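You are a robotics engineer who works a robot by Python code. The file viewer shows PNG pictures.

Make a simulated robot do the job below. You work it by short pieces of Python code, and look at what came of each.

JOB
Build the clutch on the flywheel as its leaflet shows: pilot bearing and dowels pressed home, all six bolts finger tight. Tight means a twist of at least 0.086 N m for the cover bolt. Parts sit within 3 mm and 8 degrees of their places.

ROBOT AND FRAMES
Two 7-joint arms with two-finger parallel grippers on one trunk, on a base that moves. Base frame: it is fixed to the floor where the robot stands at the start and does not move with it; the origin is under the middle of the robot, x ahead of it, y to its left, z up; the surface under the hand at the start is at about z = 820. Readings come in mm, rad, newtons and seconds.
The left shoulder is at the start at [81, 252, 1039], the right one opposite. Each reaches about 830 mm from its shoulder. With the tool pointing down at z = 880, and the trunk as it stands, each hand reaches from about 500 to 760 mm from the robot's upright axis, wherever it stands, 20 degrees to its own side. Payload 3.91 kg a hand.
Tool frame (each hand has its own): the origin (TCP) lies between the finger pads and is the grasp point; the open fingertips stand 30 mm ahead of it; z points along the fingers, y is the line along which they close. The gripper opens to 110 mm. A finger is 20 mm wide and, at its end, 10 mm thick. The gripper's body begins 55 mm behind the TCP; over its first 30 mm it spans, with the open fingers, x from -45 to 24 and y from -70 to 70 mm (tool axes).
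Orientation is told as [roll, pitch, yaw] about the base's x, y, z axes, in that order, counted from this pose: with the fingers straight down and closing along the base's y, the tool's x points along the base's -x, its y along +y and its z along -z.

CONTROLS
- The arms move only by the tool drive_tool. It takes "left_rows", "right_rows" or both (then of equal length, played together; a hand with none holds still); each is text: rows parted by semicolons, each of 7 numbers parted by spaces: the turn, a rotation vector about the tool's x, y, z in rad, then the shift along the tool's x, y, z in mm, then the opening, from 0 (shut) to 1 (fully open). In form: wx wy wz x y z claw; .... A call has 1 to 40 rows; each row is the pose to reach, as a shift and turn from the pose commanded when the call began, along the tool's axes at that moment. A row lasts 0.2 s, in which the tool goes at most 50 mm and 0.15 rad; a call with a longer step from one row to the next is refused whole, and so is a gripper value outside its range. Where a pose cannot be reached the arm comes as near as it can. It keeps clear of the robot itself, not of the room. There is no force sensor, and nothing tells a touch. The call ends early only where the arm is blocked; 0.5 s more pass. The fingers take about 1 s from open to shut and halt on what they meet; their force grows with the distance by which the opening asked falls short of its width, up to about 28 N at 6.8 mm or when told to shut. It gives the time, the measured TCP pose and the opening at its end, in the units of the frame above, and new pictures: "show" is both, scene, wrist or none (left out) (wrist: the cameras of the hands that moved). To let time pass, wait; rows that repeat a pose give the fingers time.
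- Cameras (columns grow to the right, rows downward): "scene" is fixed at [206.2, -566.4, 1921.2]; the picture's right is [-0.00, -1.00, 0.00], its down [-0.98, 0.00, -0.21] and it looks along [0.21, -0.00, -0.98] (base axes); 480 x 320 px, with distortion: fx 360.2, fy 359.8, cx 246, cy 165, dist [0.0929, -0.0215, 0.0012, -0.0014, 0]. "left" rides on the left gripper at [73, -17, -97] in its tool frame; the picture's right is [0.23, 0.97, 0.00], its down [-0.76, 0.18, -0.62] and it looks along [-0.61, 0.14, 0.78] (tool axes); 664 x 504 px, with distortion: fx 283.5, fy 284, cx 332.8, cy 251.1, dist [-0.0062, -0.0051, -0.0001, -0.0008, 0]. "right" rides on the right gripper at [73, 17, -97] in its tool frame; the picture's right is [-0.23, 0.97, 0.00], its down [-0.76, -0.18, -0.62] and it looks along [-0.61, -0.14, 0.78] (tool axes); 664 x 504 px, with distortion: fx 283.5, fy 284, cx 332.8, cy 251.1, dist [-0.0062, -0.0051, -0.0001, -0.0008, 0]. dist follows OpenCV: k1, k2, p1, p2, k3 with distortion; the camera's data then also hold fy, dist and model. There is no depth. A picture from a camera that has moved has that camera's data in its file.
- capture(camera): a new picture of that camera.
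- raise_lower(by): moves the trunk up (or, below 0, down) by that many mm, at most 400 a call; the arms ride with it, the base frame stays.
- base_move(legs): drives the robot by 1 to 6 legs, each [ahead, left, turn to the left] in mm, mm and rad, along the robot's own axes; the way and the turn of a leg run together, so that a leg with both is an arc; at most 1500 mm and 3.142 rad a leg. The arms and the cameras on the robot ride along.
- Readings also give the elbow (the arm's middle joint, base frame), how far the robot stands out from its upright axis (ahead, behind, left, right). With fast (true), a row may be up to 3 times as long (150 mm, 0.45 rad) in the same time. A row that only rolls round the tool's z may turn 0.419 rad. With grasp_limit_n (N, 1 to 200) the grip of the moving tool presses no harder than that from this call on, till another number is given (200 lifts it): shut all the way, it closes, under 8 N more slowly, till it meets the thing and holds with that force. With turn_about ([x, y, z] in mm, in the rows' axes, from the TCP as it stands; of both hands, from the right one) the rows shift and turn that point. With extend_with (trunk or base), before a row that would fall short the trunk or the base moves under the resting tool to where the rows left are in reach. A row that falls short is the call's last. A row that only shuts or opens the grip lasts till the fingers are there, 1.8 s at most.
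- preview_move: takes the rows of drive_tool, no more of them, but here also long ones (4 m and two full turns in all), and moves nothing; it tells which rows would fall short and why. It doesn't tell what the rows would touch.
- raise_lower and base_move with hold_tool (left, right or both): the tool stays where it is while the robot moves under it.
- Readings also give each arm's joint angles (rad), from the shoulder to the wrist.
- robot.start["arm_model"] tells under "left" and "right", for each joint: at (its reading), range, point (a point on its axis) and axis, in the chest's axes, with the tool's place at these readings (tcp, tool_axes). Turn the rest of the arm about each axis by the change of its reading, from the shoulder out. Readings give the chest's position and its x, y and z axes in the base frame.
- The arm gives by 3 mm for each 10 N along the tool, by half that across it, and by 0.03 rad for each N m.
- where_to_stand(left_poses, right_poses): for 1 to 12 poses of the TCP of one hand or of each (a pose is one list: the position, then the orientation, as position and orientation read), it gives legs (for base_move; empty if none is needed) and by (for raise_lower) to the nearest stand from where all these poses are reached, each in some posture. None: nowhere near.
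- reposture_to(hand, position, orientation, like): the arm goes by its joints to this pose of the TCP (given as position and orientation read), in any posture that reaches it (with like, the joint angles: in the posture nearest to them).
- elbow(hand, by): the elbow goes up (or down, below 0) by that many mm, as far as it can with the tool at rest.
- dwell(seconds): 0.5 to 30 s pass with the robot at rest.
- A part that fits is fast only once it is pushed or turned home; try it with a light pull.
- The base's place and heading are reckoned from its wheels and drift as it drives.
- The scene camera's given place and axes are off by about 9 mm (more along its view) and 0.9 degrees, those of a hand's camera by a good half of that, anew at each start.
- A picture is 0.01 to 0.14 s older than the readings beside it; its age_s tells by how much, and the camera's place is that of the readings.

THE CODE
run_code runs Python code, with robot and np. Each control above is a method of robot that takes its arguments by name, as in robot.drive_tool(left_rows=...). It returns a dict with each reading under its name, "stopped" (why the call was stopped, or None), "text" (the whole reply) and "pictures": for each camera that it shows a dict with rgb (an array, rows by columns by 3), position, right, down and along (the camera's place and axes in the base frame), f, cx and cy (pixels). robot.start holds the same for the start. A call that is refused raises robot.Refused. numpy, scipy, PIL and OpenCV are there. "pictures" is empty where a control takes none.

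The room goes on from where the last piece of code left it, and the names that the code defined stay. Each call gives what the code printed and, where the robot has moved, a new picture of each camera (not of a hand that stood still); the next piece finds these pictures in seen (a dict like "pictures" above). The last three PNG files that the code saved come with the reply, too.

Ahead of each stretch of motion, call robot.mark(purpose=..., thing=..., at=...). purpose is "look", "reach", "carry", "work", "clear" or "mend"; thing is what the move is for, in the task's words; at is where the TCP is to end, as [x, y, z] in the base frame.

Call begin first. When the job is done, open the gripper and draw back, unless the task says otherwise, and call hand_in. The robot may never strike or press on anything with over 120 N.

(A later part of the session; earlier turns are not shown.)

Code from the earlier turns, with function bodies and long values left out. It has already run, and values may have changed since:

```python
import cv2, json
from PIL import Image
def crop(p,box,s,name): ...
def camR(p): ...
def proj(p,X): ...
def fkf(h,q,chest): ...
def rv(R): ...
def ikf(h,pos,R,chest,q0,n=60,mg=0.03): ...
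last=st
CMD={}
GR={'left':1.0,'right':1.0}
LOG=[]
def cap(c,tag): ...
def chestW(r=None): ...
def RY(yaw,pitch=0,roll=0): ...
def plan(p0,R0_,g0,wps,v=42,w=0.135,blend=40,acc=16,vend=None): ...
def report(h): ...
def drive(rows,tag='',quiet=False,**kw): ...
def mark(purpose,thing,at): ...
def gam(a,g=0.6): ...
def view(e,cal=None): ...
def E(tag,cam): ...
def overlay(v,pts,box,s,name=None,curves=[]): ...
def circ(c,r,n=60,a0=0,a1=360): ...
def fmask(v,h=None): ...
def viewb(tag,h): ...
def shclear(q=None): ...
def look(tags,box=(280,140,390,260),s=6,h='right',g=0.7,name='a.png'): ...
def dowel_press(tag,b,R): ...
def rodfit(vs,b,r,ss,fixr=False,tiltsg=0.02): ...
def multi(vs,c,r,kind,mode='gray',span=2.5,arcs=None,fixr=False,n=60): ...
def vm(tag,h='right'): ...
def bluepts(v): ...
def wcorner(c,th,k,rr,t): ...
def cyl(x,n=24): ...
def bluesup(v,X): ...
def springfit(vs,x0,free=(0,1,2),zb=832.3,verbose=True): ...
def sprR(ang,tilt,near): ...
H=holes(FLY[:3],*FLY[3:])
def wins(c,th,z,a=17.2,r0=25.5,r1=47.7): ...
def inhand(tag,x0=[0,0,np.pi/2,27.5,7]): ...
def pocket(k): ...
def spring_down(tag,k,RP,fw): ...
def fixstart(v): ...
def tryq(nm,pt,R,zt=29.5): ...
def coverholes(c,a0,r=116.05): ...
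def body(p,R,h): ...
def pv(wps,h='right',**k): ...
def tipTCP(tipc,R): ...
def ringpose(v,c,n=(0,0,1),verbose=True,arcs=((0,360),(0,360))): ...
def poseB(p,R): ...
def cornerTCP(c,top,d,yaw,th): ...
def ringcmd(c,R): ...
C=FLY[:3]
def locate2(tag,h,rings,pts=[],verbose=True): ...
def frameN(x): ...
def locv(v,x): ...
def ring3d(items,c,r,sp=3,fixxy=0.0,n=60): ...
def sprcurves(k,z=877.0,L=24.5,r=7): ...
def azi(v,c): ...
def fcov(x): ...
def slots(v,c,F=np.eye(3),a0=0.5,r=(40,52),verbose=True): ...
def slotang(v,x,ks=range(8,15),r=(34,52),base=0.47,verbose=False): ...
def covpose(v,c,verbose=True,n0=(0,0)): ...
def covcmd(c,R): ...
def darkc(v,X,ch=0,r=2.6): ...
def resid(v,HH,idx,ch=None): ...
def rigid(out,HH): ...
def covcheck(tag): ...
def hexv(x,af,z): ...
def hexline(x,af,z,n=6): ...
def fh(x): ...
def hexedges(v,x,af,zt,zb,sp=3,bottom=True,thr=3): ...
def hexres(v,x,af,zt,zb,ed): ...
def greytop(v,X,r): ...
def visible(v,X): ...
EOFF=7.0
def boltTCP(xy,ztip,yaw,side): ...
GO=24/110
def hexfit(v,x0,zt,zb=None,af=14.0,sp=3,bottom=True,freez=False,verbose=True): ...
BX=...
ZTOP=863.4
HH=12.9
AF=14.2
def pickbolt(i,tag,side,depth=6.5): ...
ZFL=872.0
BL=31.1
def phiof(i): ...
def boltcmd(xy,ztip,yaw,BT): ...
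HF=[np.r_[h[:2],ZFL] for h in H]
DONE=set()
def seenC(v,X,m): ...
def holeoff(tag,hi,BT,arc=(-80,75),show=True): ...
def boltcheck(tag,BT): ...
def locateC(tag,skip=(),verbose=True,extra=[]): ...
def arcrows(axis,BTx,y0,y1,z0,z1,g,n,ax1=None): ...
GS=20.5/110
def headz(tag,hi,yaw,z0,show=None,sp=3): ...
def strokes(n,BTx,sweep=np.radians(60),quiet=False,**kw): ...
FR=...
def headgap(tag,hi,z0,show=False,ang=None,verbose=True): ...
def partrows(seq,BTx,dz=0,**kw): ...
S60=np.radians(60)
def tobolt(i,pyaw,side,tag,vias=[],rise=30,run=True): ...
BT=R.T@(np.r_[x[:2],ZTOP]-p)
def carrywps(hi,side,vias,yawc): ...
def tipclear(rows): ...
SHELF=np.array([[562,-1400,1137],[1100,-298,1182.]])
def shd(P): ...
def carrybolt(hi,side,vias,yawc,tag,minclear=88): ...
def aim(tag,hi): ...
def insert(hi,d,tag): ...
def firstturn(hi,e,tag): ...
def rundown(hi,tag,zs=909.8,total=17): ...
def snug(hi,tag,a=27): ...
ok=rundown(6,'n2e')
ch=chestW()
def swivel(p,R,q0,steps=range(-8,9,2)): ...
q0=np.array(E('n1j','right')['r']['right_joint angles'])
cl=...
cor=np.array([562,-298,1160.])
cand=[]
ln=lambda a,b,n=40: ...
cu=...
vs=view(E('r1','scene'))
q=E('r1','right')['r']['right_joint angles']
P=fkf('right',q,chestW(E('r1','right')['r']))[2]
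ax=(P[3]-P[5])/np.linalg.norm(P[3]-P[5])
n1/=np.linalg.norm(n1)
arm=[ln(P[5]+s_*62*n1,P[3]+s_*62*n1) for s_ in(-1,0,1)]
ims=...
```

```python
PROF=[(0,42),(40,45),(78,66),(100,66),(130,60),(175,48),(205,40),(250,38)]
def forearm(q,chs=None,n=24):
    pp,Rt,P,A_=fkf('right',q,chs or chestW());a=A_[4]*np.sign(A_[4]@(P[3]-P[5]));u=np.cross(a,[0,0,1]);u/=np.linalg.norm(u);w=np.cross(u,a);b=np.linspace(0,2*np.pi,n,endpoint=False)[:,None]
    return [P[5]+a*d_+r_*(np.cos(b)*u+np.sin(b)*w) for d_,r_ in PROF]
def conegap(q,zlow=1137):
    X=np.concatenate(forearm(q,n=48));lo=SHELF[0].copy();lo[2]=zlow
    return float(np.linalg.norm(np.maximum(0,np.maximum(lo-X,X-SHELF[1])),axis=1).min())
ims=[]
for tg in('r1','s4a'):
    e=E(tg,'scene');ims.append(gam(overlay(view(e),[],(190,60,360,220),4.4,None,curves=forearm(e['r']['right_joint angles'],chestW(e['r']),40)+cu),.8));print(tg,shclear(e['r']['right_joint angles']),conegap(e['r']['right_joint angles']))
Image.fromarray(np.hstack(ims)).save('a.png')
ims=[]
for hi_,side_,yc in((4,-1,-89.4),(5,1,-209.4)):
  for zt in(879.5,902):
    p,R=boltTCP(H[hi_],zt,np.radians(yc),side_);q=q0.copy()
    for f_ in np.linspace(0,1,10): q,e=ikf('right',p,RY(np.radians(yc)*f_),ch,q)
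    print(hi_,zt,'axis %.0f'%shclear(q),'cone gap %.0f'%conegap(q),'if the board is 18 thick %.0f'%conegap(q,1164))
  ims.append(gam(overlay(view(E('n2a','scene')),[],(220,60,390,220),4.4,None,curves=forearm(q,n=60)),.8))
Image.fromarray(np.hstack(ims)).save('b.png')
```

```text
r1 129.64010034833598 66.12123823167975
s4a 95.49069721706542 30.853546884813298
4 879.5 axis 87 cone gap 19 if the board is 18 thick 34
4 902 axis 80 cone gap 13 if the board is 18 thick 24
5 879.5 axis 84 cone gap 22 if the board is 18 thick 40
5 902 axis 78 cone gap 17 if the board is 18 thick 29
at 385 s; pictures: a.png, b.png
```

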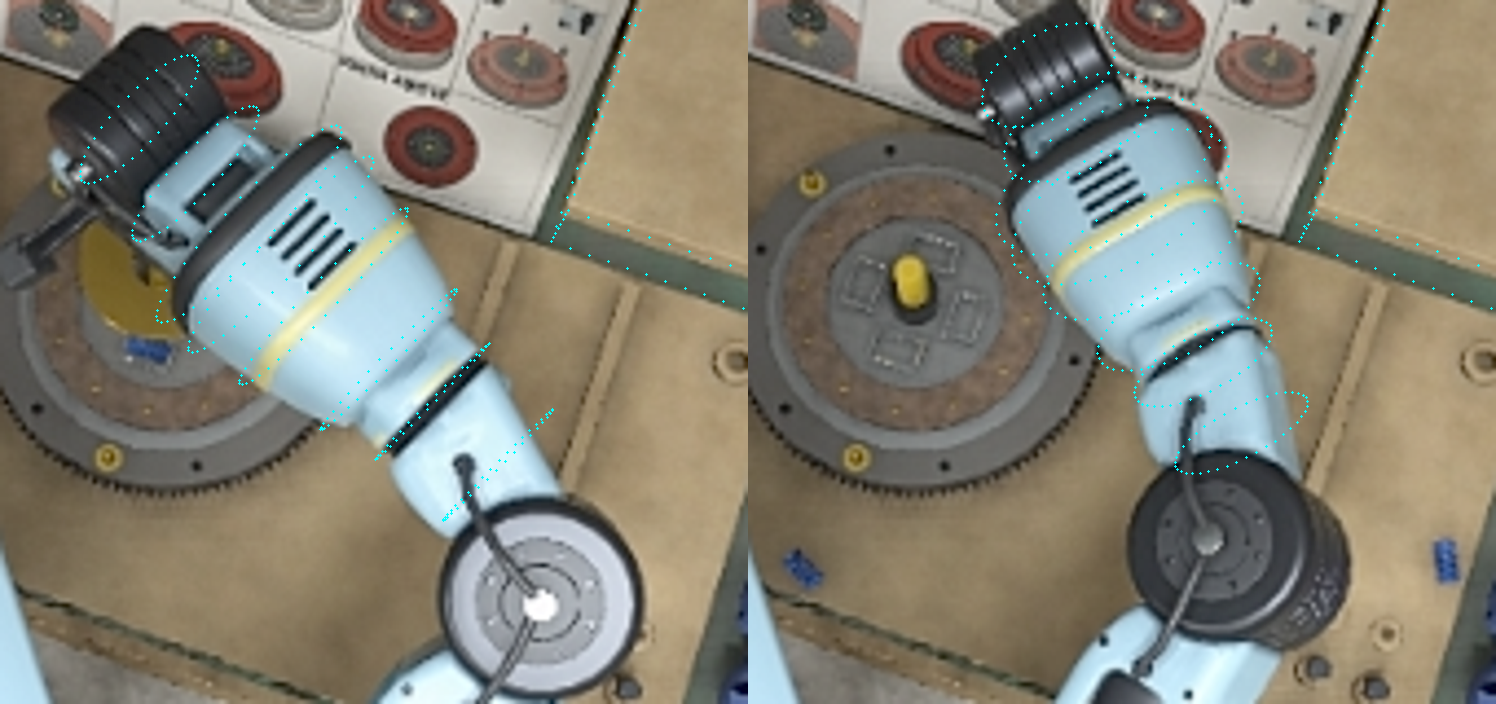

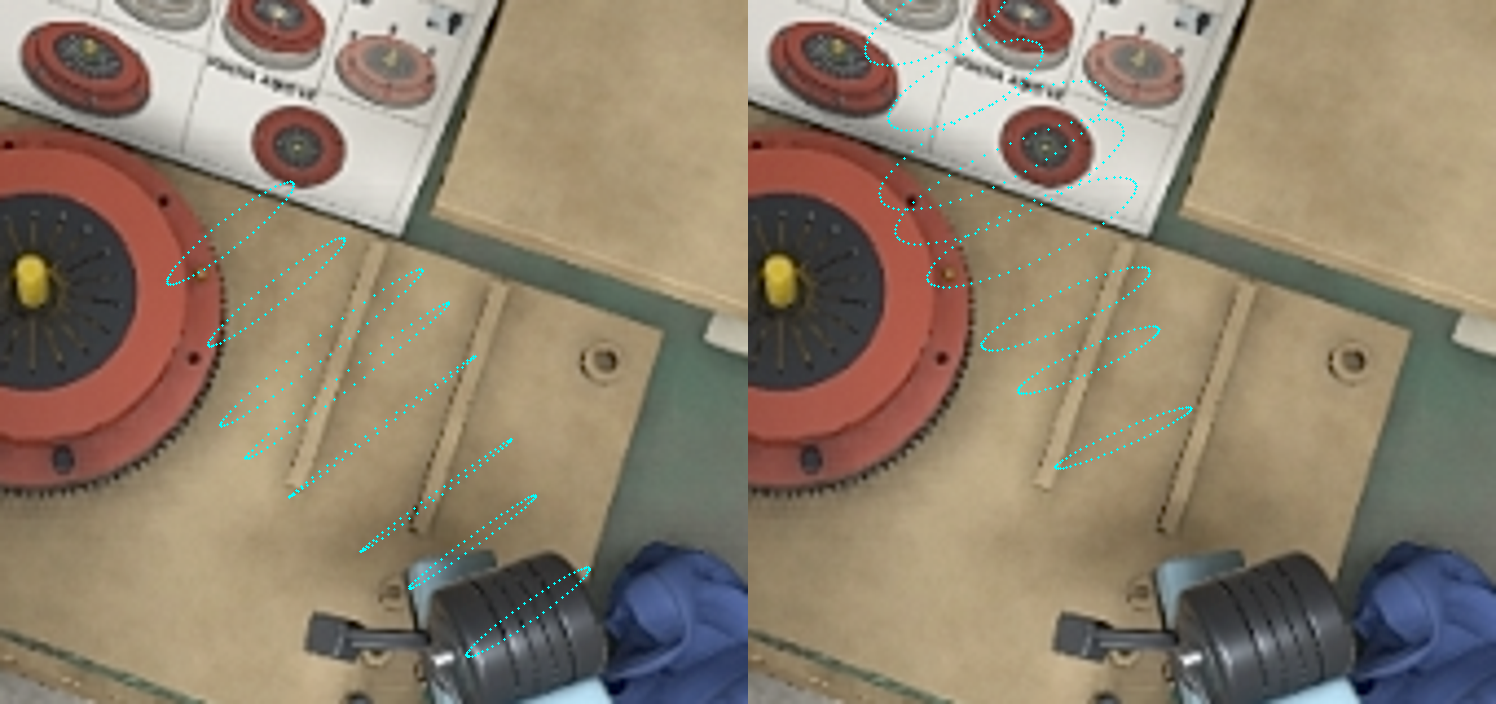

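```python
def pathgap(rows):
    q=np.array(last['right_joint angles']);ch=chestW();m=1e9;P=[CMD['right']]+[(p,R) for p,R,g in rows]
    for (pa,Ra),(pb,Rb) in zip(P,P[1:]):
        for f_ in(0.5,1):
            q,e=ikf('right',pa*(1-f_)+pb*f_,cv2.Rodrigues(rv(Rb@Ra.T)*f_)[0]@Ra,ch,q);m=min(m,conegap(q))
    return m
def fingergap(rows):
    """least gap of the fingers' outline to tool, drum, seated bolts and dowels"""
    o=[];P=[(CMD['right'][0],CMD['right'][1],GR['right'])]+list(rows)
    for (pa,Ra,ga),(pb,Rb,gb) in list(zip(P,P[1:]))[1:]:
        for f_ in(0.33,0.66,1):
            p=pa*(1-f_)+pb*f_;R=cv2.Rodrigues(rv(Rb@Ra.T)*f_)[0]@Ra;g=max(gb*110,14)/2
            X=p+np.array([[x,s_*(g+y),z] for x in(-10,0,10) for s_ in(1,-1) for y,z in((0,29.5),(10,29.5),(16.5,9.5),(0,0))])@R.T;r_=np.hypot(*(X[:,:2]-C[:2]).T)
            o.append((np.maximum(r_-10,X[:,2]-941.4).min(),np.maximum(r_-103,X[:,2]-899).min()))
    return np.min(o,0).round(1)
def tobolt(i,pyaw,side,tag,vias=[],rise=30,y0=None):
    p0,R0=CMD['right'];p0=p0.copy();tb,RB=boltTCP(BX[i],ZTOP-6.5,np.radians(pyaw),side);y1=np.radians(pyaw)
    y0=np.arctan2(-R0[0,1],R0[1,1])
    if y0>1.6: y0-=2*np.pi
    pts=[p0+[0,0,rise]]+[np.array(v_,float) for v_ in vias]+[tb+[0,6,42]]
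    L=np.r_[0,np.cumsum([np.linalg.norm(b-a) for a,b in zip(pts,pts[1:])])];L=L/L[-1]
    wps=[(pts[0],R0,GO,22)]+[(p_,RY(y0+(y1-y0)*f_),GO) for p_,f_ in zip(pts[1:],L[1:])]+[(tb+[0,0,20],RB,GO,16)]
    g=GR['right'];GR['right']=GS;txt=pv(wps,blend=12);rows=plan(p0,R0,GS,wps,blend=12);m=pathgap(rows);fg=fingergap(rows);GR['right']=g
    print(len(rows),txt,'shelf gap %.0f'%m,'fingers to tool, drum',fg)
    if m<10 or fg[0]<6 or fg[1]<1.5 or 'every' not in txt: print('NOT RUN');return False
    mark('clear','cover bolt',p0+[0,0,rise]);drive({'right':[(p0,R0,GS)]},quiet=True)
    mark('reach','cover bolt',tb);drive({'right':rows});cap('right',tag);return True
def grab(i,tag,side):
    global BT
    v,p,R,x=pickbolt(i,tag,side);x,z=hexfit(v,x,ZTOP,af=AF);BT=R.T@(np.r_[x[:2],ZTOP]-p);print('in tool',BT);BT[1]=0
    Image.fromarray(gam(overlay(v,[],(270,140,400,260),7,None,curves=[hexline(x,AF,ZTOP),hexline(x,AF,ZTOP-HH)]),.55)).save('a.png')
if tobolt(2,-59.5,-1,'n3a',vias=[(580,-118,945),(478,-190,945),(415,-330,940)],rise=32):
    p=cap('scene','n3a');crop(gam(p['rgb'],0.7),(175,75,285,180),9,'b.png');grab(2,'n3a',-1)
```

```text
17 every row is in reach shelf gap 28 fingers to tool, drum [15.5  5.9]
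right t 389.6 pos [ 401.39 -465.8   907.1 ] rpy [-0.001, 0.003, -1.036] gap 24.3 dev [0.96 0.36 0.7 ] [0.002, 0.002, 0.002] q [2.321, 1.534, -1.539, 2.037, -1.478, 1.74, -1.597]
hex [ 396.82 -460.71] ang 30.5 dz 0.00 24 res 0.25
to go [ 0.15 -0.47 19.83]
right t 390.9 pos [ 400.47 -466.78  885.6 ] rpy [-0.0, -0.001, -1.037] gap 13.8 dev [ 0.41 -0.54 -0.97] [-0.001, -0.001, 0.001] q [2.281, 1.546, -1.559, 2.047, -1.508, 1.686, -1.6]
hex [ 396.41 -459.62] ang 29.9 dz -0.00 17 res 0.06
in tool [ 7.72  0.01 22.2 ]
at 391 s; pictures: scene, right, b.png, a.png
```

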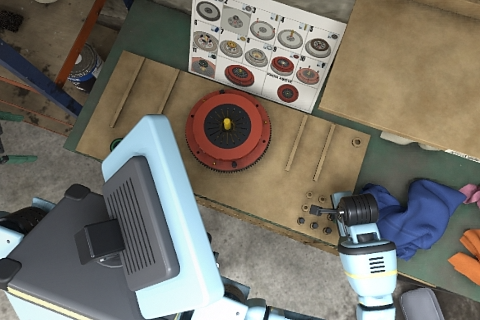

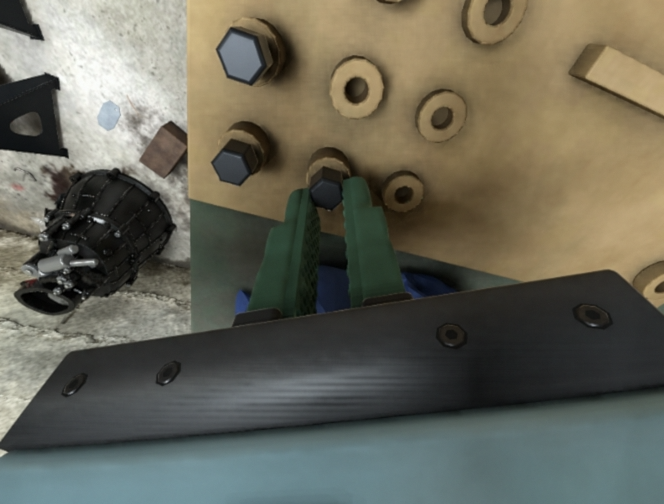

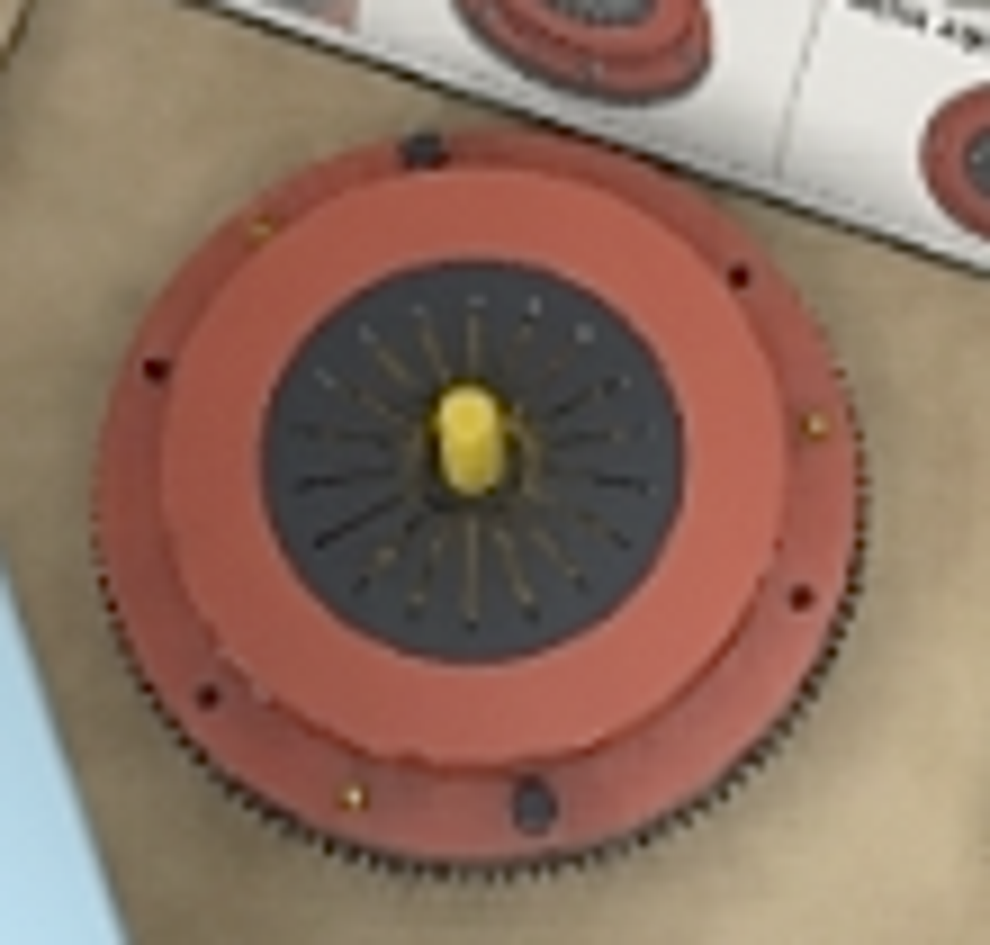

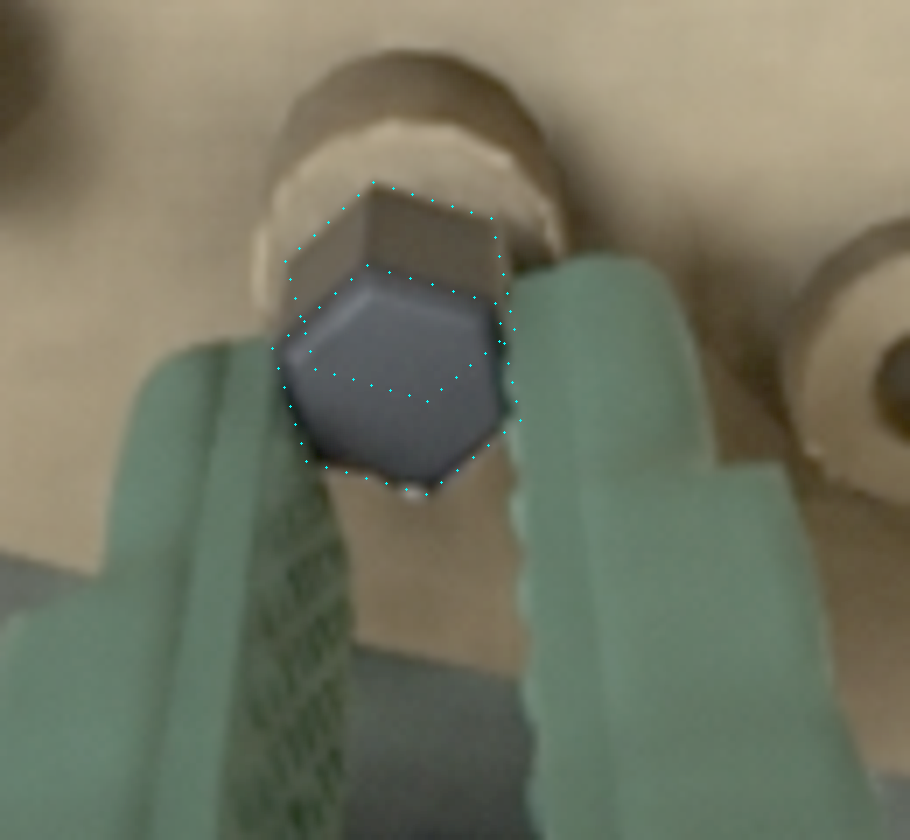

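```python
def carrybolt(hi,side,vias,yawc,tag):
    wps,t=carrywps(hi,side,vias,yawc);txt=pv(wps,blend=12);rows=plan(*CMD['right'],0,wps,blend=12);tc_=tipclear(rows);m=pathgap(rows);fg=fingergap(rows)
    print(len(rows),txt,'tip clear',tc_,'shelf gap %.0f'%m,'fingers',fg)
    if m<10 or tc_.min()<3 or fg[0]<6 or fg[1]<1 or 'every' not in txt: print('NOT RUN');return None
    mark('carry','cover bolt',t-[0,0,20]);drive({'right':rows});cap('right',tag)
    return aim(tag,hi)
d=carrybolt(4,-1,[(405,-410,878),(470,-270,884),(528,-205,884)],phiof(4)-2*np.pi,'n3c')
p=cap('scene','n3c');crop(gam(p['rgb'],0.8),(200,60,380,220),5,'b.png')
```

```text
11 every row is in reach tip clear [ 9.  5. 76. 47.] shelf gap 12 fingers [94.1  3.4]
right t 393.6 pos [ 541.78 -203.5   930.4 ] rpy [0.0, 0.001, -1.036] gap 13.7 dev [0.57 0.15 0.1 ] [0.001, 0.001, 0.001] q [2.379, 0.689, -1.613, 1.684, -1.393, 1.649, -1.108]
locateC n3c [] 40 32 -cmd [ 0.38 -0.77  0.3 ] dx [-0.   -0.8  -0.02] hole res []
tip-hole by pose [ 0.31 -0.78  5.3 ] by its edge [ 0.47 -0.71  5.3 ] 20 0.18
at 394 s; pictures: scene, right, a.png, b.png
```

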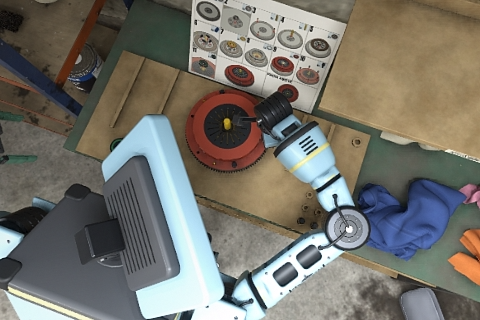

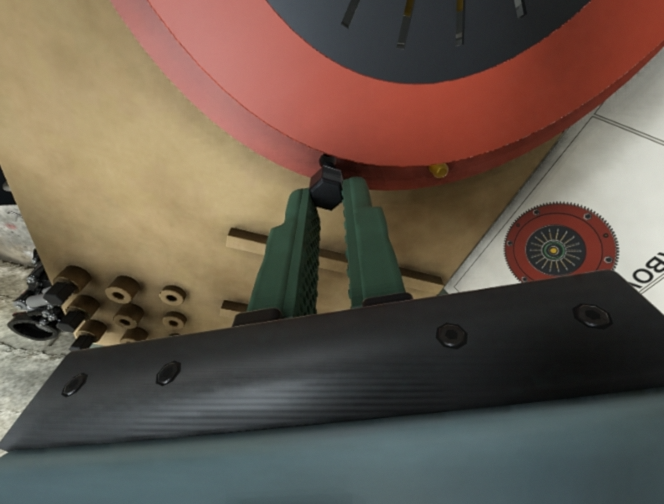

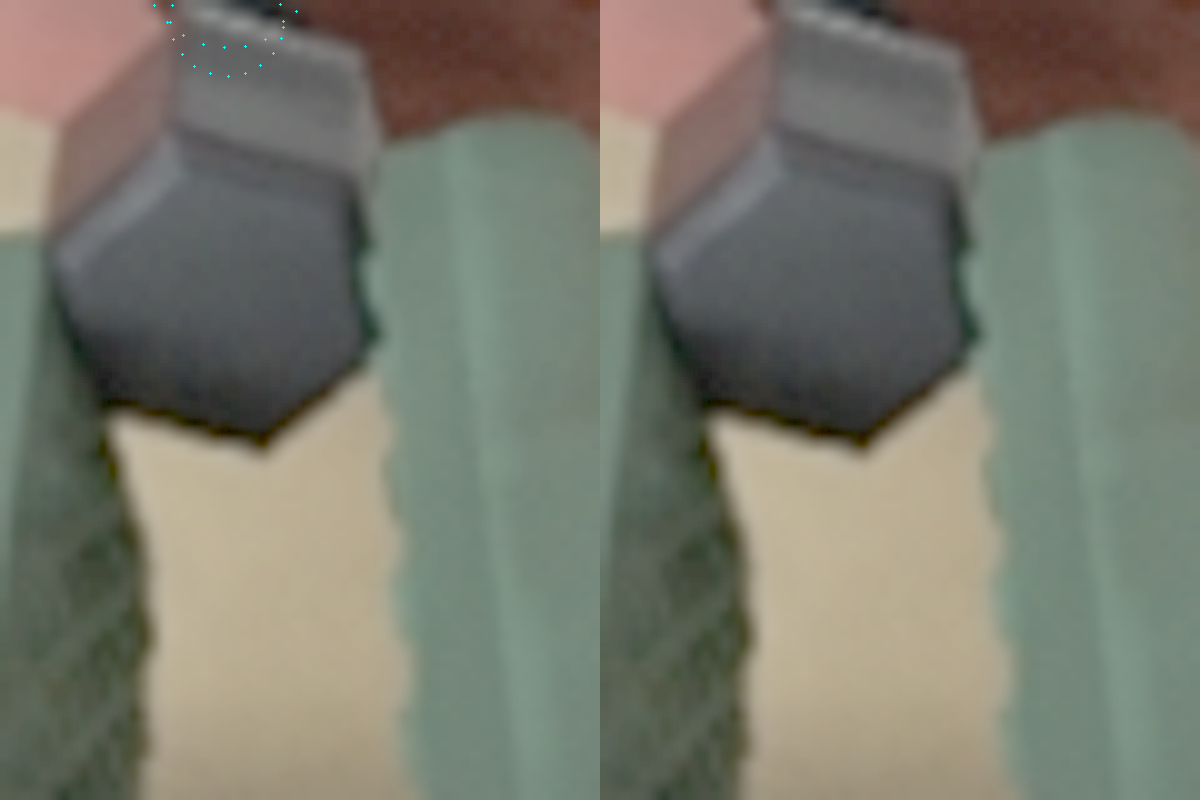

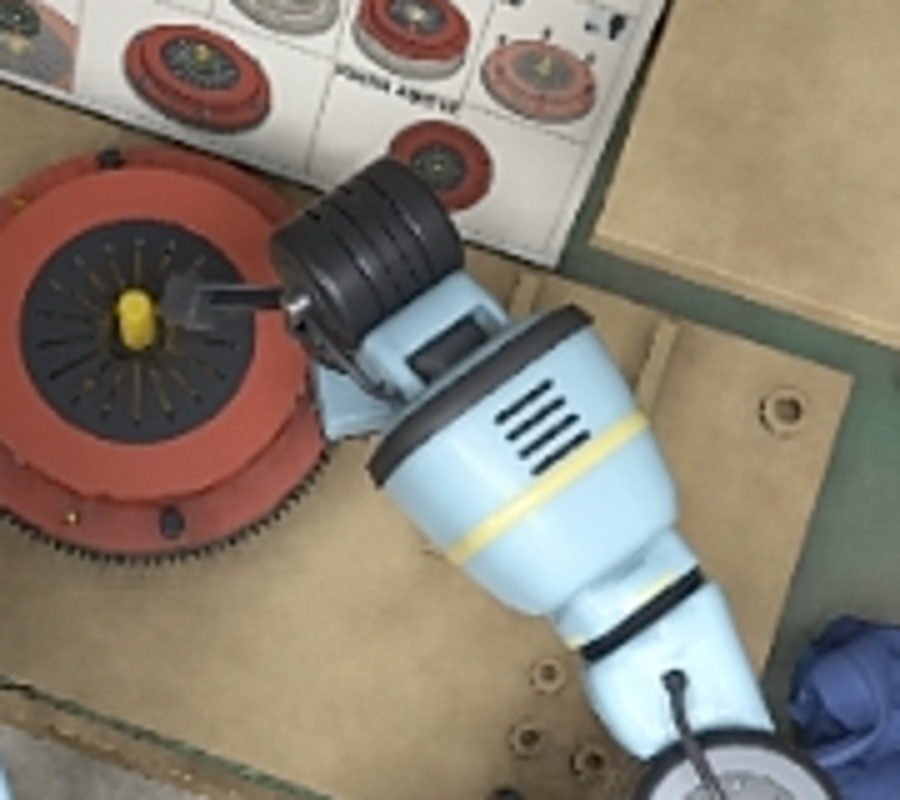

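```python
import inspect
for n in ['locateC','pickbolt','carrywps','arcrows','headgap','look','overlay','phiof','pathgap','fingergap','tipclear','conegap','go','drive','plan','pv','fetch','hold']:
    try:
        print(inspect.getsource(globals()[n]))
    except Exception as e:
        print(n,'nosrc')
v=viewb('n3c','right')
p,R=locateC('n3c',skip=(4,))
v=viewb('n3c','right')
tip=p+R@(BT+[0,0,BL])
a=gam(overlay(v,[],(280,110,390,230),6,None,curves=[circ(HF[4],4.5,24),circ(tip,3,20)]),.45);b=gam(overlay(v,[],(280,110,390,230),6,None),.45)
Image.fromarray(np.hstack([a,b])).save('a.png')
print(EOFF,BL,HH,AF,ZTOP,ZFL,HF)
```

```text
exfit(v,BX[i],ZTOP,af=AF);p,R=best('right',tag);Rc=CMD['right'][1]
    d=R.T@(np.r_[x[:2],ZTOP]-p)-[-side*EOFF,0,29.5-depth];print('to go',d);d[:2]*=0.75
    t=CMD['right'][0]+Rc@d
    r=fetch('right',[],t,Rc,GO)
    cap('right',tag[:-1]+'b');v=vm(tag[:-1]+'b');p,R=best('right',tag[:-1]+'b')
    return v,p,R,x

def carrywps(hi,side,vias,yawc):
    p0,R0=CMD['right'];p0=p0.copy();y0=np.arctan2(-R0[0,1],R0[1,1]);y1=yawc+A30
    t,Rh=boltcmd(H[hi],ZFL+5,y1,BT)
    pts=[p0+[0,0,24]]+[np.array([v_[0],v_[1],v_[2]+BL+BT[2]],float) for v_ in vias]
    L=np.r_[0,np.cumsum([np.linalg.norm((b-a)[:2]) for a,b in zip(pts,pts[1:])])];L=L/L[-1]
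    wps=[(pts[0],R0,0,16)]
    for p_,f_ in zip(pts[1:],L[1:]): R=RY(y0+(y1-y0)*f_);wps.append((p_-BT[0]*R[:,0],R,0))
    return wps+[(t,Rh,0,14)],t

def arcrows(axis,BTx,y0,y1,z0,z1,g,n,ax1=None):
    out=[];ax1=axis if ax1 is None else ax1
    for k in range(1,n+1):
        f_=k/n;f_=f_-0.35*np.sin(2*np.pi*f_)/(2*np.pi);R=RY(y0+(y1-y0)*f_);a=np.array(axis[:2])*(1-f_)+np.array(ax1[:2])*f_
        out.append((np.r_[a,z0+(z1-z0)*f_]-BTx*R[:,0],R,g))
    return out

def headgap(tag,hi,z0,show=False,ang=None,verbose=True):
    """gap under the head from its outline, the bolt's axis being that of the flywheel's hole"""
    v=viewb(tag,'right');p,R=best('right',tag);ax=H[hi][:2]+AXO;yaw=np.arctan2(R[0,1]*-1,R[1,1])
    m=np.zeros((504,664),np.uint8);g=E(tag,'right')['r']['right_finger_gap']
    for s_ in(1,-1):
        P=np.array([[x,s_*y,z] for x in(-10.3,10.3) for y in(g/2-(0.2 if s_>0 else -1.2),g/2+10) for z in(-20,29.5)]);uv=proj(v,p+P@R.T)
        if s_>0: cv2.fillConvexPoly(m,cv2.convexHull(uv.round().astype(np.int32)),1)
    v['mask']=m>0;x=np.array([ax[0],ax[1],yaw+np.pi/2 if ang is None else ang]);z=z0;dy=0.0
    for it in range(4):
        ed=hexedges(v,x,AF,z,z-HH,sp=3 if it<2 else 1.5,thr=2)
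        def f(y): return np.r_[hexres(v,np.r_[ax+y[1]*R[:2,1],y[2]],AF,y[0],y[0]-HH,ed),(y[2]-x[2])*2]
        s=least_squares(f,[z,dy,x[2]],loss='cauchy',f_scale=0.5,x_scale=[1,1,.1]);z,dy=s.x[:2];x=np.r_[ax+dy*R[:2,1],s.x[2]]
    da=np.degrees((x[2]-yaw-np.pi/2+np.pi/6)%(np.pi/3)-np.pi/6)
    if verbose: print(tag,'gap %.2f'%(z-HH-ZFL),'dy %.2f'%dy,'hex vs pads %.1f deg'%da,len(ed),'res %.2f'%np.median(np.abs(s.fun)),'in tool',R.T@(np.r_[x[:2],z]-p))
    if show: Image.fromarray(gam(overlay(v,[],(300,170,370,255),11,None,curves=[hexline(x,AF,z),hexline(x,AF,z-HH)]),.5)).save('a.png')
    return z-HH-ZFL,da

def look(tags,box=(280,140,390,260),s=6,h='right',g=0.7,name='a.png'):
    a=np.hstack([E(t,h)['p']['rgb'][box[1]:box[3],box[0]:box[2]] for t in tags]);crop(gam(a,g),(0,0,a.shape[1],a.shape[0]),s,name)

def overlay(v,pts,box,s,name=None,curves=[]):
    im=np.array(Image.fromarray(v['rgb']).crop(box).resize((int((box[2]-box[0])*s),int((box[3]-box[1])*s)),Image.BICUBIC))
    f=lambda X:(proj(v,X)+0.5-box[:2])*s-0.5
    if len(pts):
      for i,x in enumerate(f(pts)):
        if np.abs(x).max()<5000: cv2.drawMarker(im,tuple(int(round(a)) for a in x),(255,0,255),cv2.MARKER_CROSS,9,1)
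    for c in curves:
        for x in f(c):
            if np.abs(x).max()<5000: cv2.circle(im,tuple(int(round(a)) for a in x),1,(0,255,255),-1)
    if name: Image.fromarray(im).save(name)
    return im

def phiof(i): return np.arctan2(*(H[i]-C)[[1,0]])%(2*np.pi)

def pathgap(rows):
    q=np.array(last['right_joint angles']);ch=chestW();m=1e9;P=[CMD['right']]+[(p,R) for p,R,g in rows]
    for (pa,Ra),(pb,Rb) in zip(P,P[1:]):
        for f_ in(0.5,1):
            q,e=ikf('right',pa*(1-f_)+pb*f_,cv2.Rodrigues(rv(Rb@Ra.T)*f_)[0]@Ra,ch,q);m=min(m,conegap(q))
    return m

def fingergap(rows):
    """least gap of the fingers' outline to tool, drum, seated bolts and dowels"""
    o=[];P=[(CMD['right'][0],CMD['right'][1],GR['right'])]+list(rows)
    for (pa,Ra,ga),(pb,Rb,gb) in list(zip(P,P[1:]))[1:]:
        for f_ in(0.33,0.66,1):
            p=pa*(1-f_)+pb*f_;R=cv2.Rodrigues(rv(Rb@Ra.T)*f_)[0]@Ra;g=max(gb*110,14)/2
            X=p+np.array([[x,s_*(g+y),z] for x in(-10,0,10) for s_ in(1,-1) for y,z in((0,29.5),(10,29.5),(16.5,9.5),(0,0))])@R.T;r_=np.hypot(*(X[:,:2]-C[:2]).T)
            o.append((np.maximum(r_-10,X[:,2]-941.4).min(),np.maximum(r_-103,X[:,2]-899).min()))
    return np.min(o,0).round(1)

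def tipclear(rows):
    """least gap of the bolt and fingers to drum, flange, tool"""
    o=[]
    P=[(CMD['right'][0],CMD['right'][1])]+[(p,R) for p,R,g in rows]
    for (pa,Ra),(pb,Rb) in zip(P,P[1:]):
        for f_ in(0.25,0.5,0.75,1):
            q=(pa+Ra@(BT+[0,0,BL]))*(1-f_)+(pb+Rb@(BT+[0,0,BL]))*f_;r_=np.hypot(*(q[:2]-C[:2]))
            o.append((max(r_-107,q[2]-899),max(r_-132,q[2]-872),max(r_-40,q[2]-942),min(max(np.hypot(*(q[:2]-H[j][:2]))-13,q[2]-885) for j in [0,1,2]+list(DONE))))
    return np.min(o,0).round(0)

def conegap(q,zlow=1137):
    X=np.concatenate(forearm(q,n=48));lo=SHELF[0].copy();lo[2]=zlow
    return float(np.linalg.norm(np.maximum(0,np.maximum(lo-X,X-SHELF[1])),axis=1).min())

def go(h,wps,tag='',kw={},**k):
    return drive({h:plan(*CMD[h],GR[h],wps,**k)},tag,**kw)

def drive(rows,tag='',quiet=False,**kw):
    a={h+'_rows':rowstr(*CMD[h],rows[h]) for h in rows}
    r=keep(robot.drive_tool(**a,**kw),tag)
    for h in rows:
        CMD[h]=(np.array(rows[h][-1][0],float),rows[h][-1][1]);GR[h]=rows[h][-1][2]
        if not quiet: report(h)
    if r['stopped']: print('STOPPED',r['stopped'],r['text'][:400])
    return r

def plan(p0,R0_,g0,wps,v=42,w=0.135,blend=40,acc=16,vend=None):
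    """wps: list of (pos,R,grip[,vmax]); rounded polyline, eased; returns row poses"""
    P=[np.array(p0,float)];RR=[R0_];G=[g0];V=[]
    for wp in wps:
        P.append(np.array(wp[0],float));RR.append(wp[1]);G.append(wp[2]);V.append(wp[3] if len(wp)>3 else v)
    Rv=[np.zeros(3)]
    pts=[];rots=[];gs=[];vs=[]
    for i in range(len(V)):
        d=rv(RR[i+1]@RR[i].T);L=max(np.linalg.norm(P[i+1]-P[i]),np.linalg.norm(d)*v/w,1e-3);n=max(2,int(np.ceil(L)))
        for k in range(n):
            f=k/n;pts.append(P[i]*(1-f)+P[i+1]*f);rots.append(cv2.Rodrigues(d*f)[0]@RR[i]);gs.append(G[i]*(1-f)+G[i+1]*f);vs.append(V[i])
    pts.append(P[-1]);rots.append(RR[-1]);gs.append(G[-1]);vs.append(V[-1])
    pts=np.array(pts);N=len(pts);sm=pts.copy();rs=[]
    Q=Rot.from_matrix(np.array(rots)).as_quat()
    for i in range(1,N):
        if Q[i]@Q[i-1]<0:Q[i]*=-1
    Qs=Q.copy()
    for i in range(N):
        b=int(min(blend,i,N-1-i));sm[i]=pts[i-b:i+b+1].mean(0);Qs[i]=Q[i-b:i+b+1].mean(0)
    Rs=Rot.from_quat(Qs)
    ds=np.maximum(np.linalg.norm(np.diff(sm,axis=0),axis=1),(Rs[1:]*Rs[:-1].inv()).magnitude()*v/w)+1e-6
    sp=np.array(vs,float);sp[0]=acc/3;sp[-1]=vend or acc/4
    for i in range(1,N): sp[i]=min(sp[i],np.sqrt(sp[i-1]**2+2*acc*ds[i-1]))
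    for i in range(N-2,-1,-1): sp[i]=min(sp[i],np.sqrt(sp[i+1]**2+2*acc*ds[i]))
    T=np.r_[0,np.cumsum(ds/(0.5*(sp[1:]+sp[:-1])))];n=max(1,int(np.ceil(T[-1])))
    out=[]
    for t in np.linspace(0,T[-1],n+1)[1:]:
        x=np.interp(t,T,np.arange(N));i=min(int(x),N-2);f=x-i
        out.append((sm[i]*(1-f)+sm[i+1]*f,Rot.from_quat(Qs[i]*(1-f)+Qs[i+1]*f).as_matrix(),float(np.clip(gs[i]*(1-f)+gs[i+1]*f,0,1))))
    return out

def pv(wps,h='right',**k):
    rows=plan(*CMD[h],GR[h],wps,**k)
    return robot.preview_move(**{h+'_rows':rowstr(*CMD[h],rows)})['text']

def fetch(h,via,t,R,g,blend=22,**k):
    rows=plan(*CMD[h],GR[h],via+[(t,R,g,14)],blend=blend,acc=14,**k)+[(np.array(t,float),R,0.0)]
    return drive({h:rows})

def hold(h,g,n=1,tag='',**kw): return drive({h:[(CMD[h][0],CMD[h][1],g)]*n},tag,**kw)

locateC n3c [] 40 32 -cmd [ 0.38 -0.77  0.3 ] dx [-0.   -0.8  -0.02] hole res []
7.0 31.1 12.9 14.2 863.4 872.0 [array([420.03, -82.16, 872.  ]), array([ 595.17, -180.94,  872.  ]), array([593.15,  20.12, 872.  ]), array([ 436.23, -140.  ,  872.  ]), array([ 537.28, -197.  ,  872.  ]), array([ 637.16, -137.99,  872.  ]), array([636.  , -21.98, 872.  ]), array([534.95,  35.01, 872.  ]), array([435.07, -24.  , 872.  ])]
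at 394 s; pictures: a.png
```

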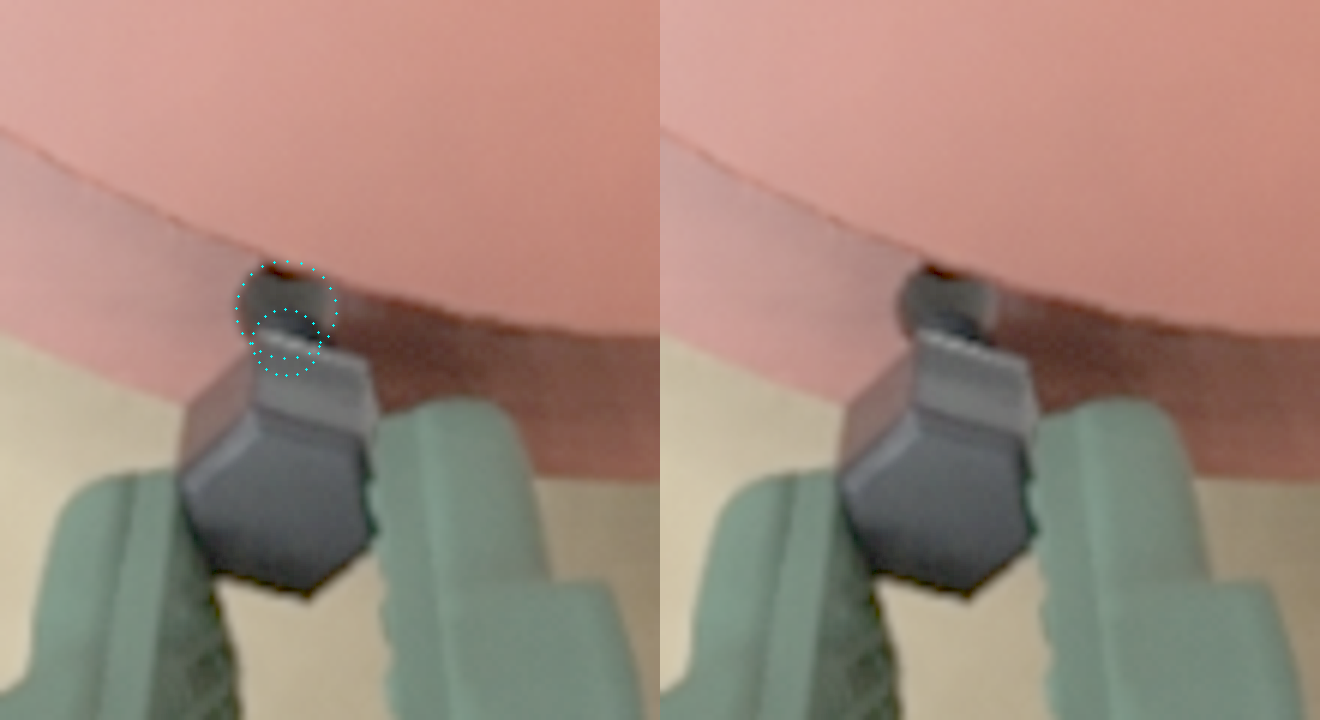

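```python
mark('carry','cover bolt',CMD['right'][0]-[0,0,22])
r_=insert(4,(d[0]+d[1])/2,'n3d');print(r_)
look(['n3d','n3d1'] if r_ else ['n3d'],(280,110,390,230),6,g=.5,name='b.png')
```

```text
right t 395.2 pos [ 540.56 -204.81  915.7 ] rpy [-0.002, 0.002, -1.037] gap 13.7 dev [-0.34 -1.76 -0.8 ] [0.001, 0.003, 0.0] q [2.356, 0.693, -1.621, 1.698, -1.414, 1.627, -1.101]
locateC n3d [] 36 32 -cmd [ 0.26 -1.09 -0.88] dx [0.59 0.1  0.28] hole res []
tip-hole [-0.17 -0.49 -9.67]
right t 398.3 pos [ 533.52 -203.7   910.6 ] rpy [0.008, 0.001, -2.084] gap 13.7 dev [ 0.26 -0.82  1.4 ] [-0.003, -0.007, 0.0] q [2.363, 0.709, -1.651, 1.742, -1.415, 1.595, -0.03]
locateC n3d1 [] 23 34 -cmd [-0.28 -1.09  1.45] dx [0.07 0.14 0.17] hole res []
head gap by grip 3.6
n3d1 gap 4.51 dy 0.06 hex vs pads 6.1 deg 17 res 0.36 in tool [ 8.17  0.22 21.25]
(np.float64(4.506593235959144), np.float64(6.088563518169679))
at 398 s; pictures: scene, right, a.png, b.png
```

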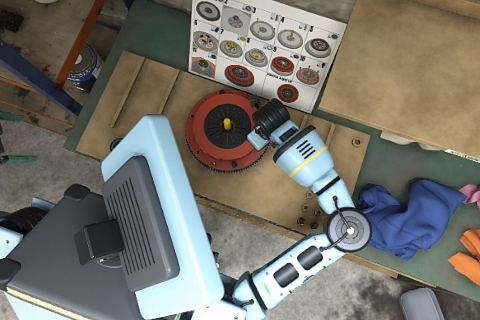

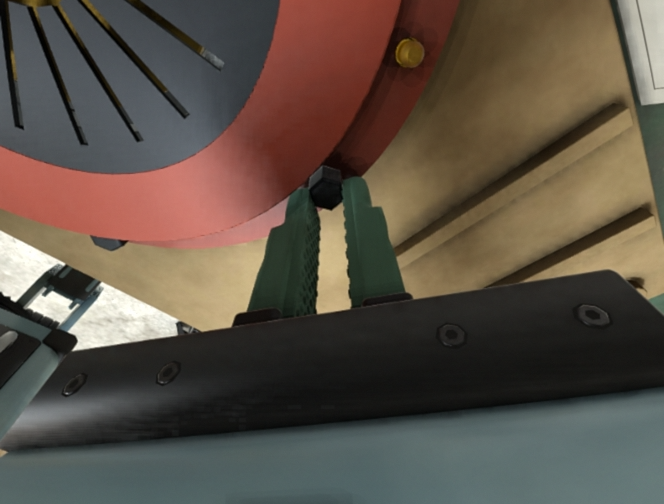

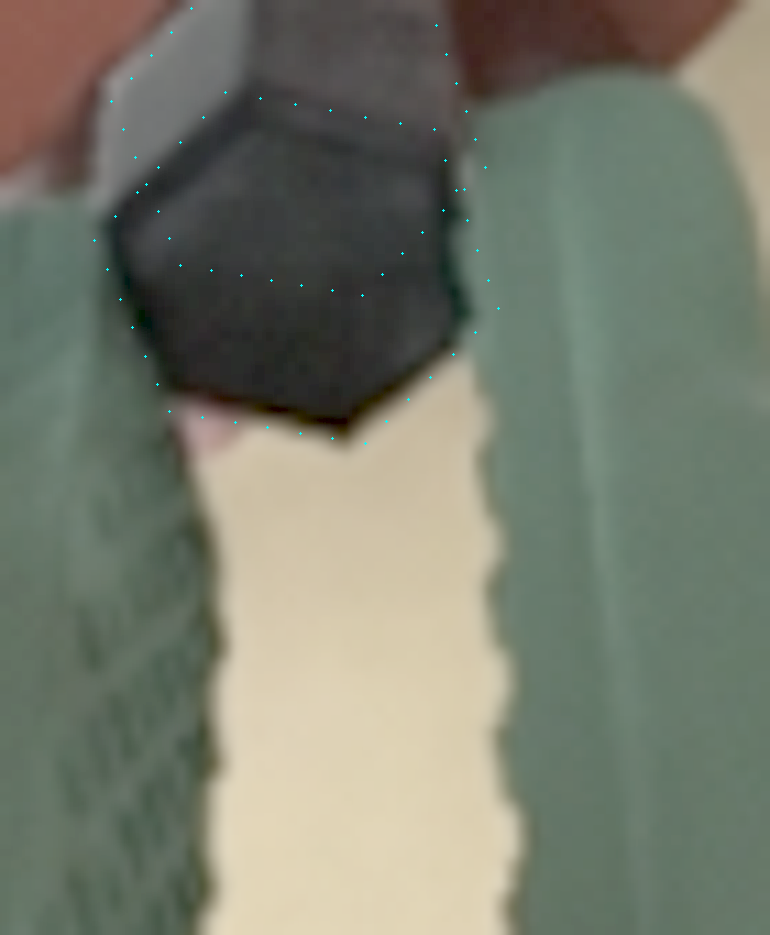

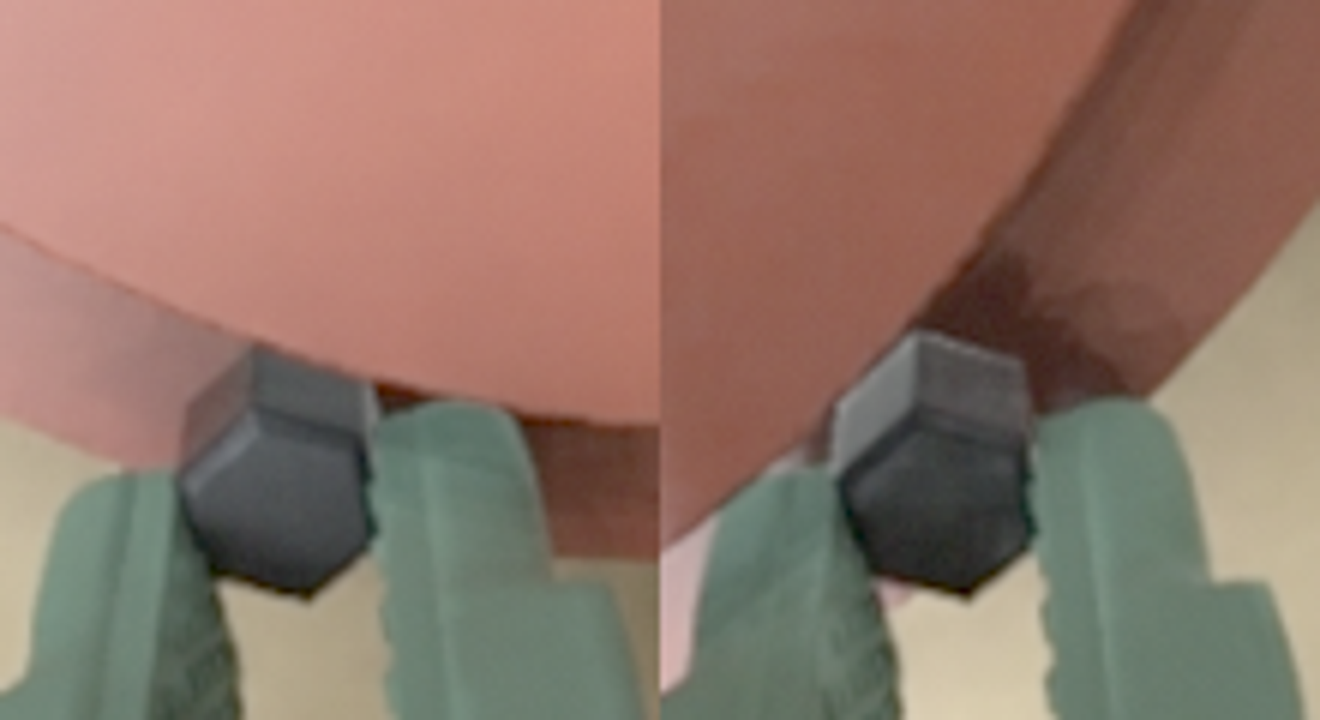

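```python
FR0=FR;FR=(0.25,0.505,0.76,1.0,1.0);BT[0]=7.35
mark('work','cover bolt',CMD['right'][0])
try:
    ok=rundown(4,'n3e');print(ok)
    look(['n3e'],(280,130,390,240),7,g=.5,name='b.png')
except robot.Refused as ex: print('refused',ex)
```

```text
4 strokes: finger gap 13.7 p-cmd [ 0.6  -0.32 -0.76] n3e gap 3.63 dy 0.11 hex vs pads -1.2 deg 19 res 0.26 in tool [ 7.04 -0.04 20.53]
7 strokes: finger gap 13.7 p-cmd [ 0.21 -0.76 -0.4 ] n3e gap 3.03 dy -0.00 hex vs pads -3.5 deg 19 res 0.36 in tool [ 7.6   0.02 21.49]
10 strokes: finger gap 13.7 p-cmd [ 0.98  0.16 -1.31] n3e gap 1.94 dy -0.08 hex vs pads 2.0 deg 19 res 0.29 in tool [ 6.37 -0.24 21.68]
13 strokes: finger gap 13.7 p-cmd [ 0.89 -0.74 -0.34] n3e gap 1.22 dy 0.17 hex vs pads 2.6 deg 21 res 0.48 in tool [ 7.24 -0.31 23.35]
16 strokes: finger gap 13.7 p-cmd [ 0.31 -0.49 -1.14] n3e gap 1.08 dy -0.00 hex vs pads 3.6 deg 18 res 0.25 in tool [ 7.38  0.03 22.67]
18 strokes: finger gap 13.7 p-cmd [ 0.3  -1.02 -0.9 ] n3e gap 0.74 dy 0.01 hex vs pads 4.0 deg 19 res 0.14 in tool [ 7.89 -0.11 23.25]
True
at 453 s; pictures: scene, a.png, b.png
```

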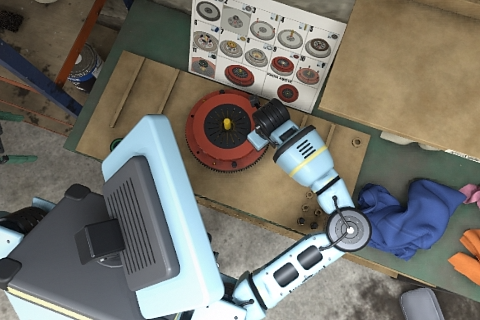

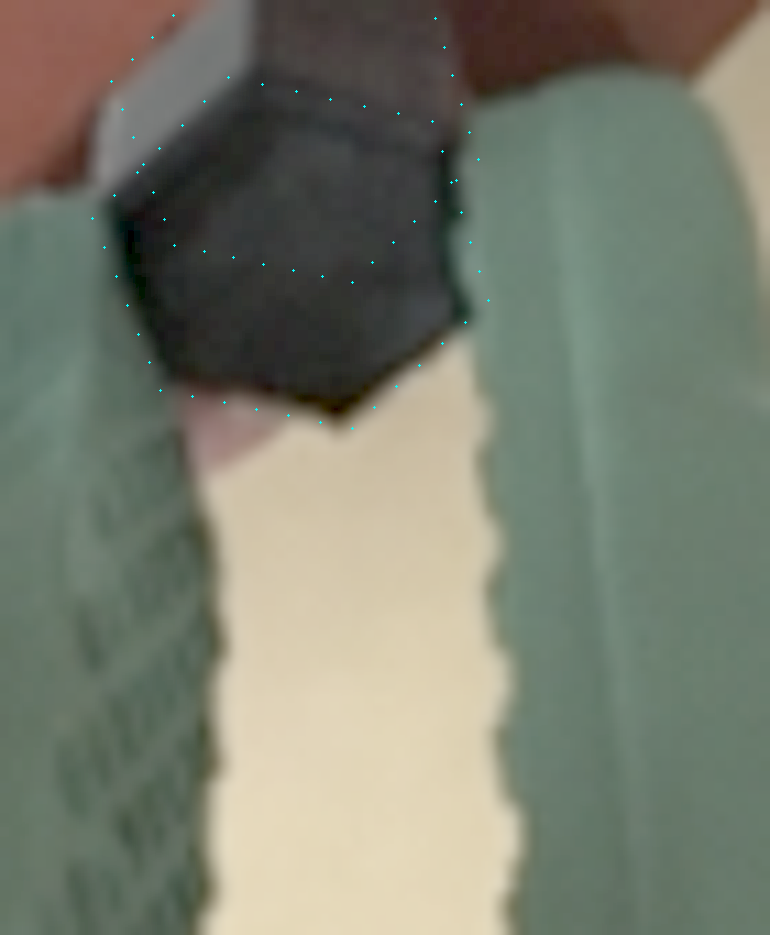

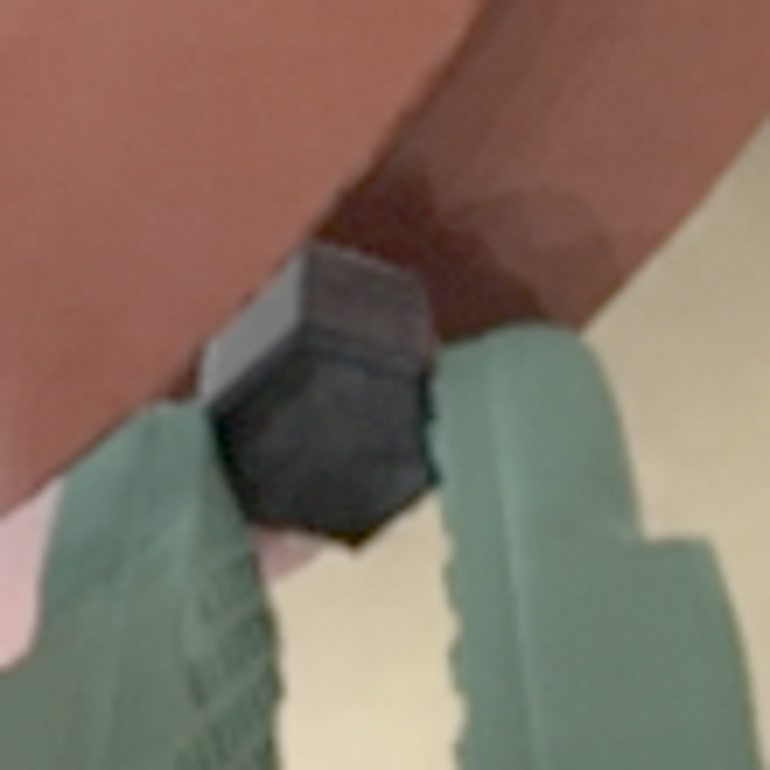

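```python
seq=[(0,GS,0)]+[(-S60*f_,GS,0) for f_ in FR[:-1]]+[(-S60,GS,-0.6),(-S60,0,-0.6)]+[(-S60+np.radians(27*f_),0,-0.6) for f_ in(0.3,0.6,0.83,1)]
mark('work','cover bolt',CMD['right'][0])
g=snug(4,'n3f');print(g)
look(['n3e','n3f'],(295,150,365,225),9,g=.5,name='b.png')
```

```text
right t 456.0 pos [ 537.06 -203.44  910.2 ] rpy [0.0, 0.002, -1.498] gap 14.1 dev [-0.27  0.37  1.  ] [0.002, 0.0, 0.01] q [2.332, 0.703, -1.618, 1.721, -1.431, 1.613, -0.628]
locateC n3f [] 33 29 -cmd [0.09 0.03 0.65] dx [ 0.96 -0.53  0.15] hole res []
14.1
at 456 s; pictures: scene, right, b.png
```

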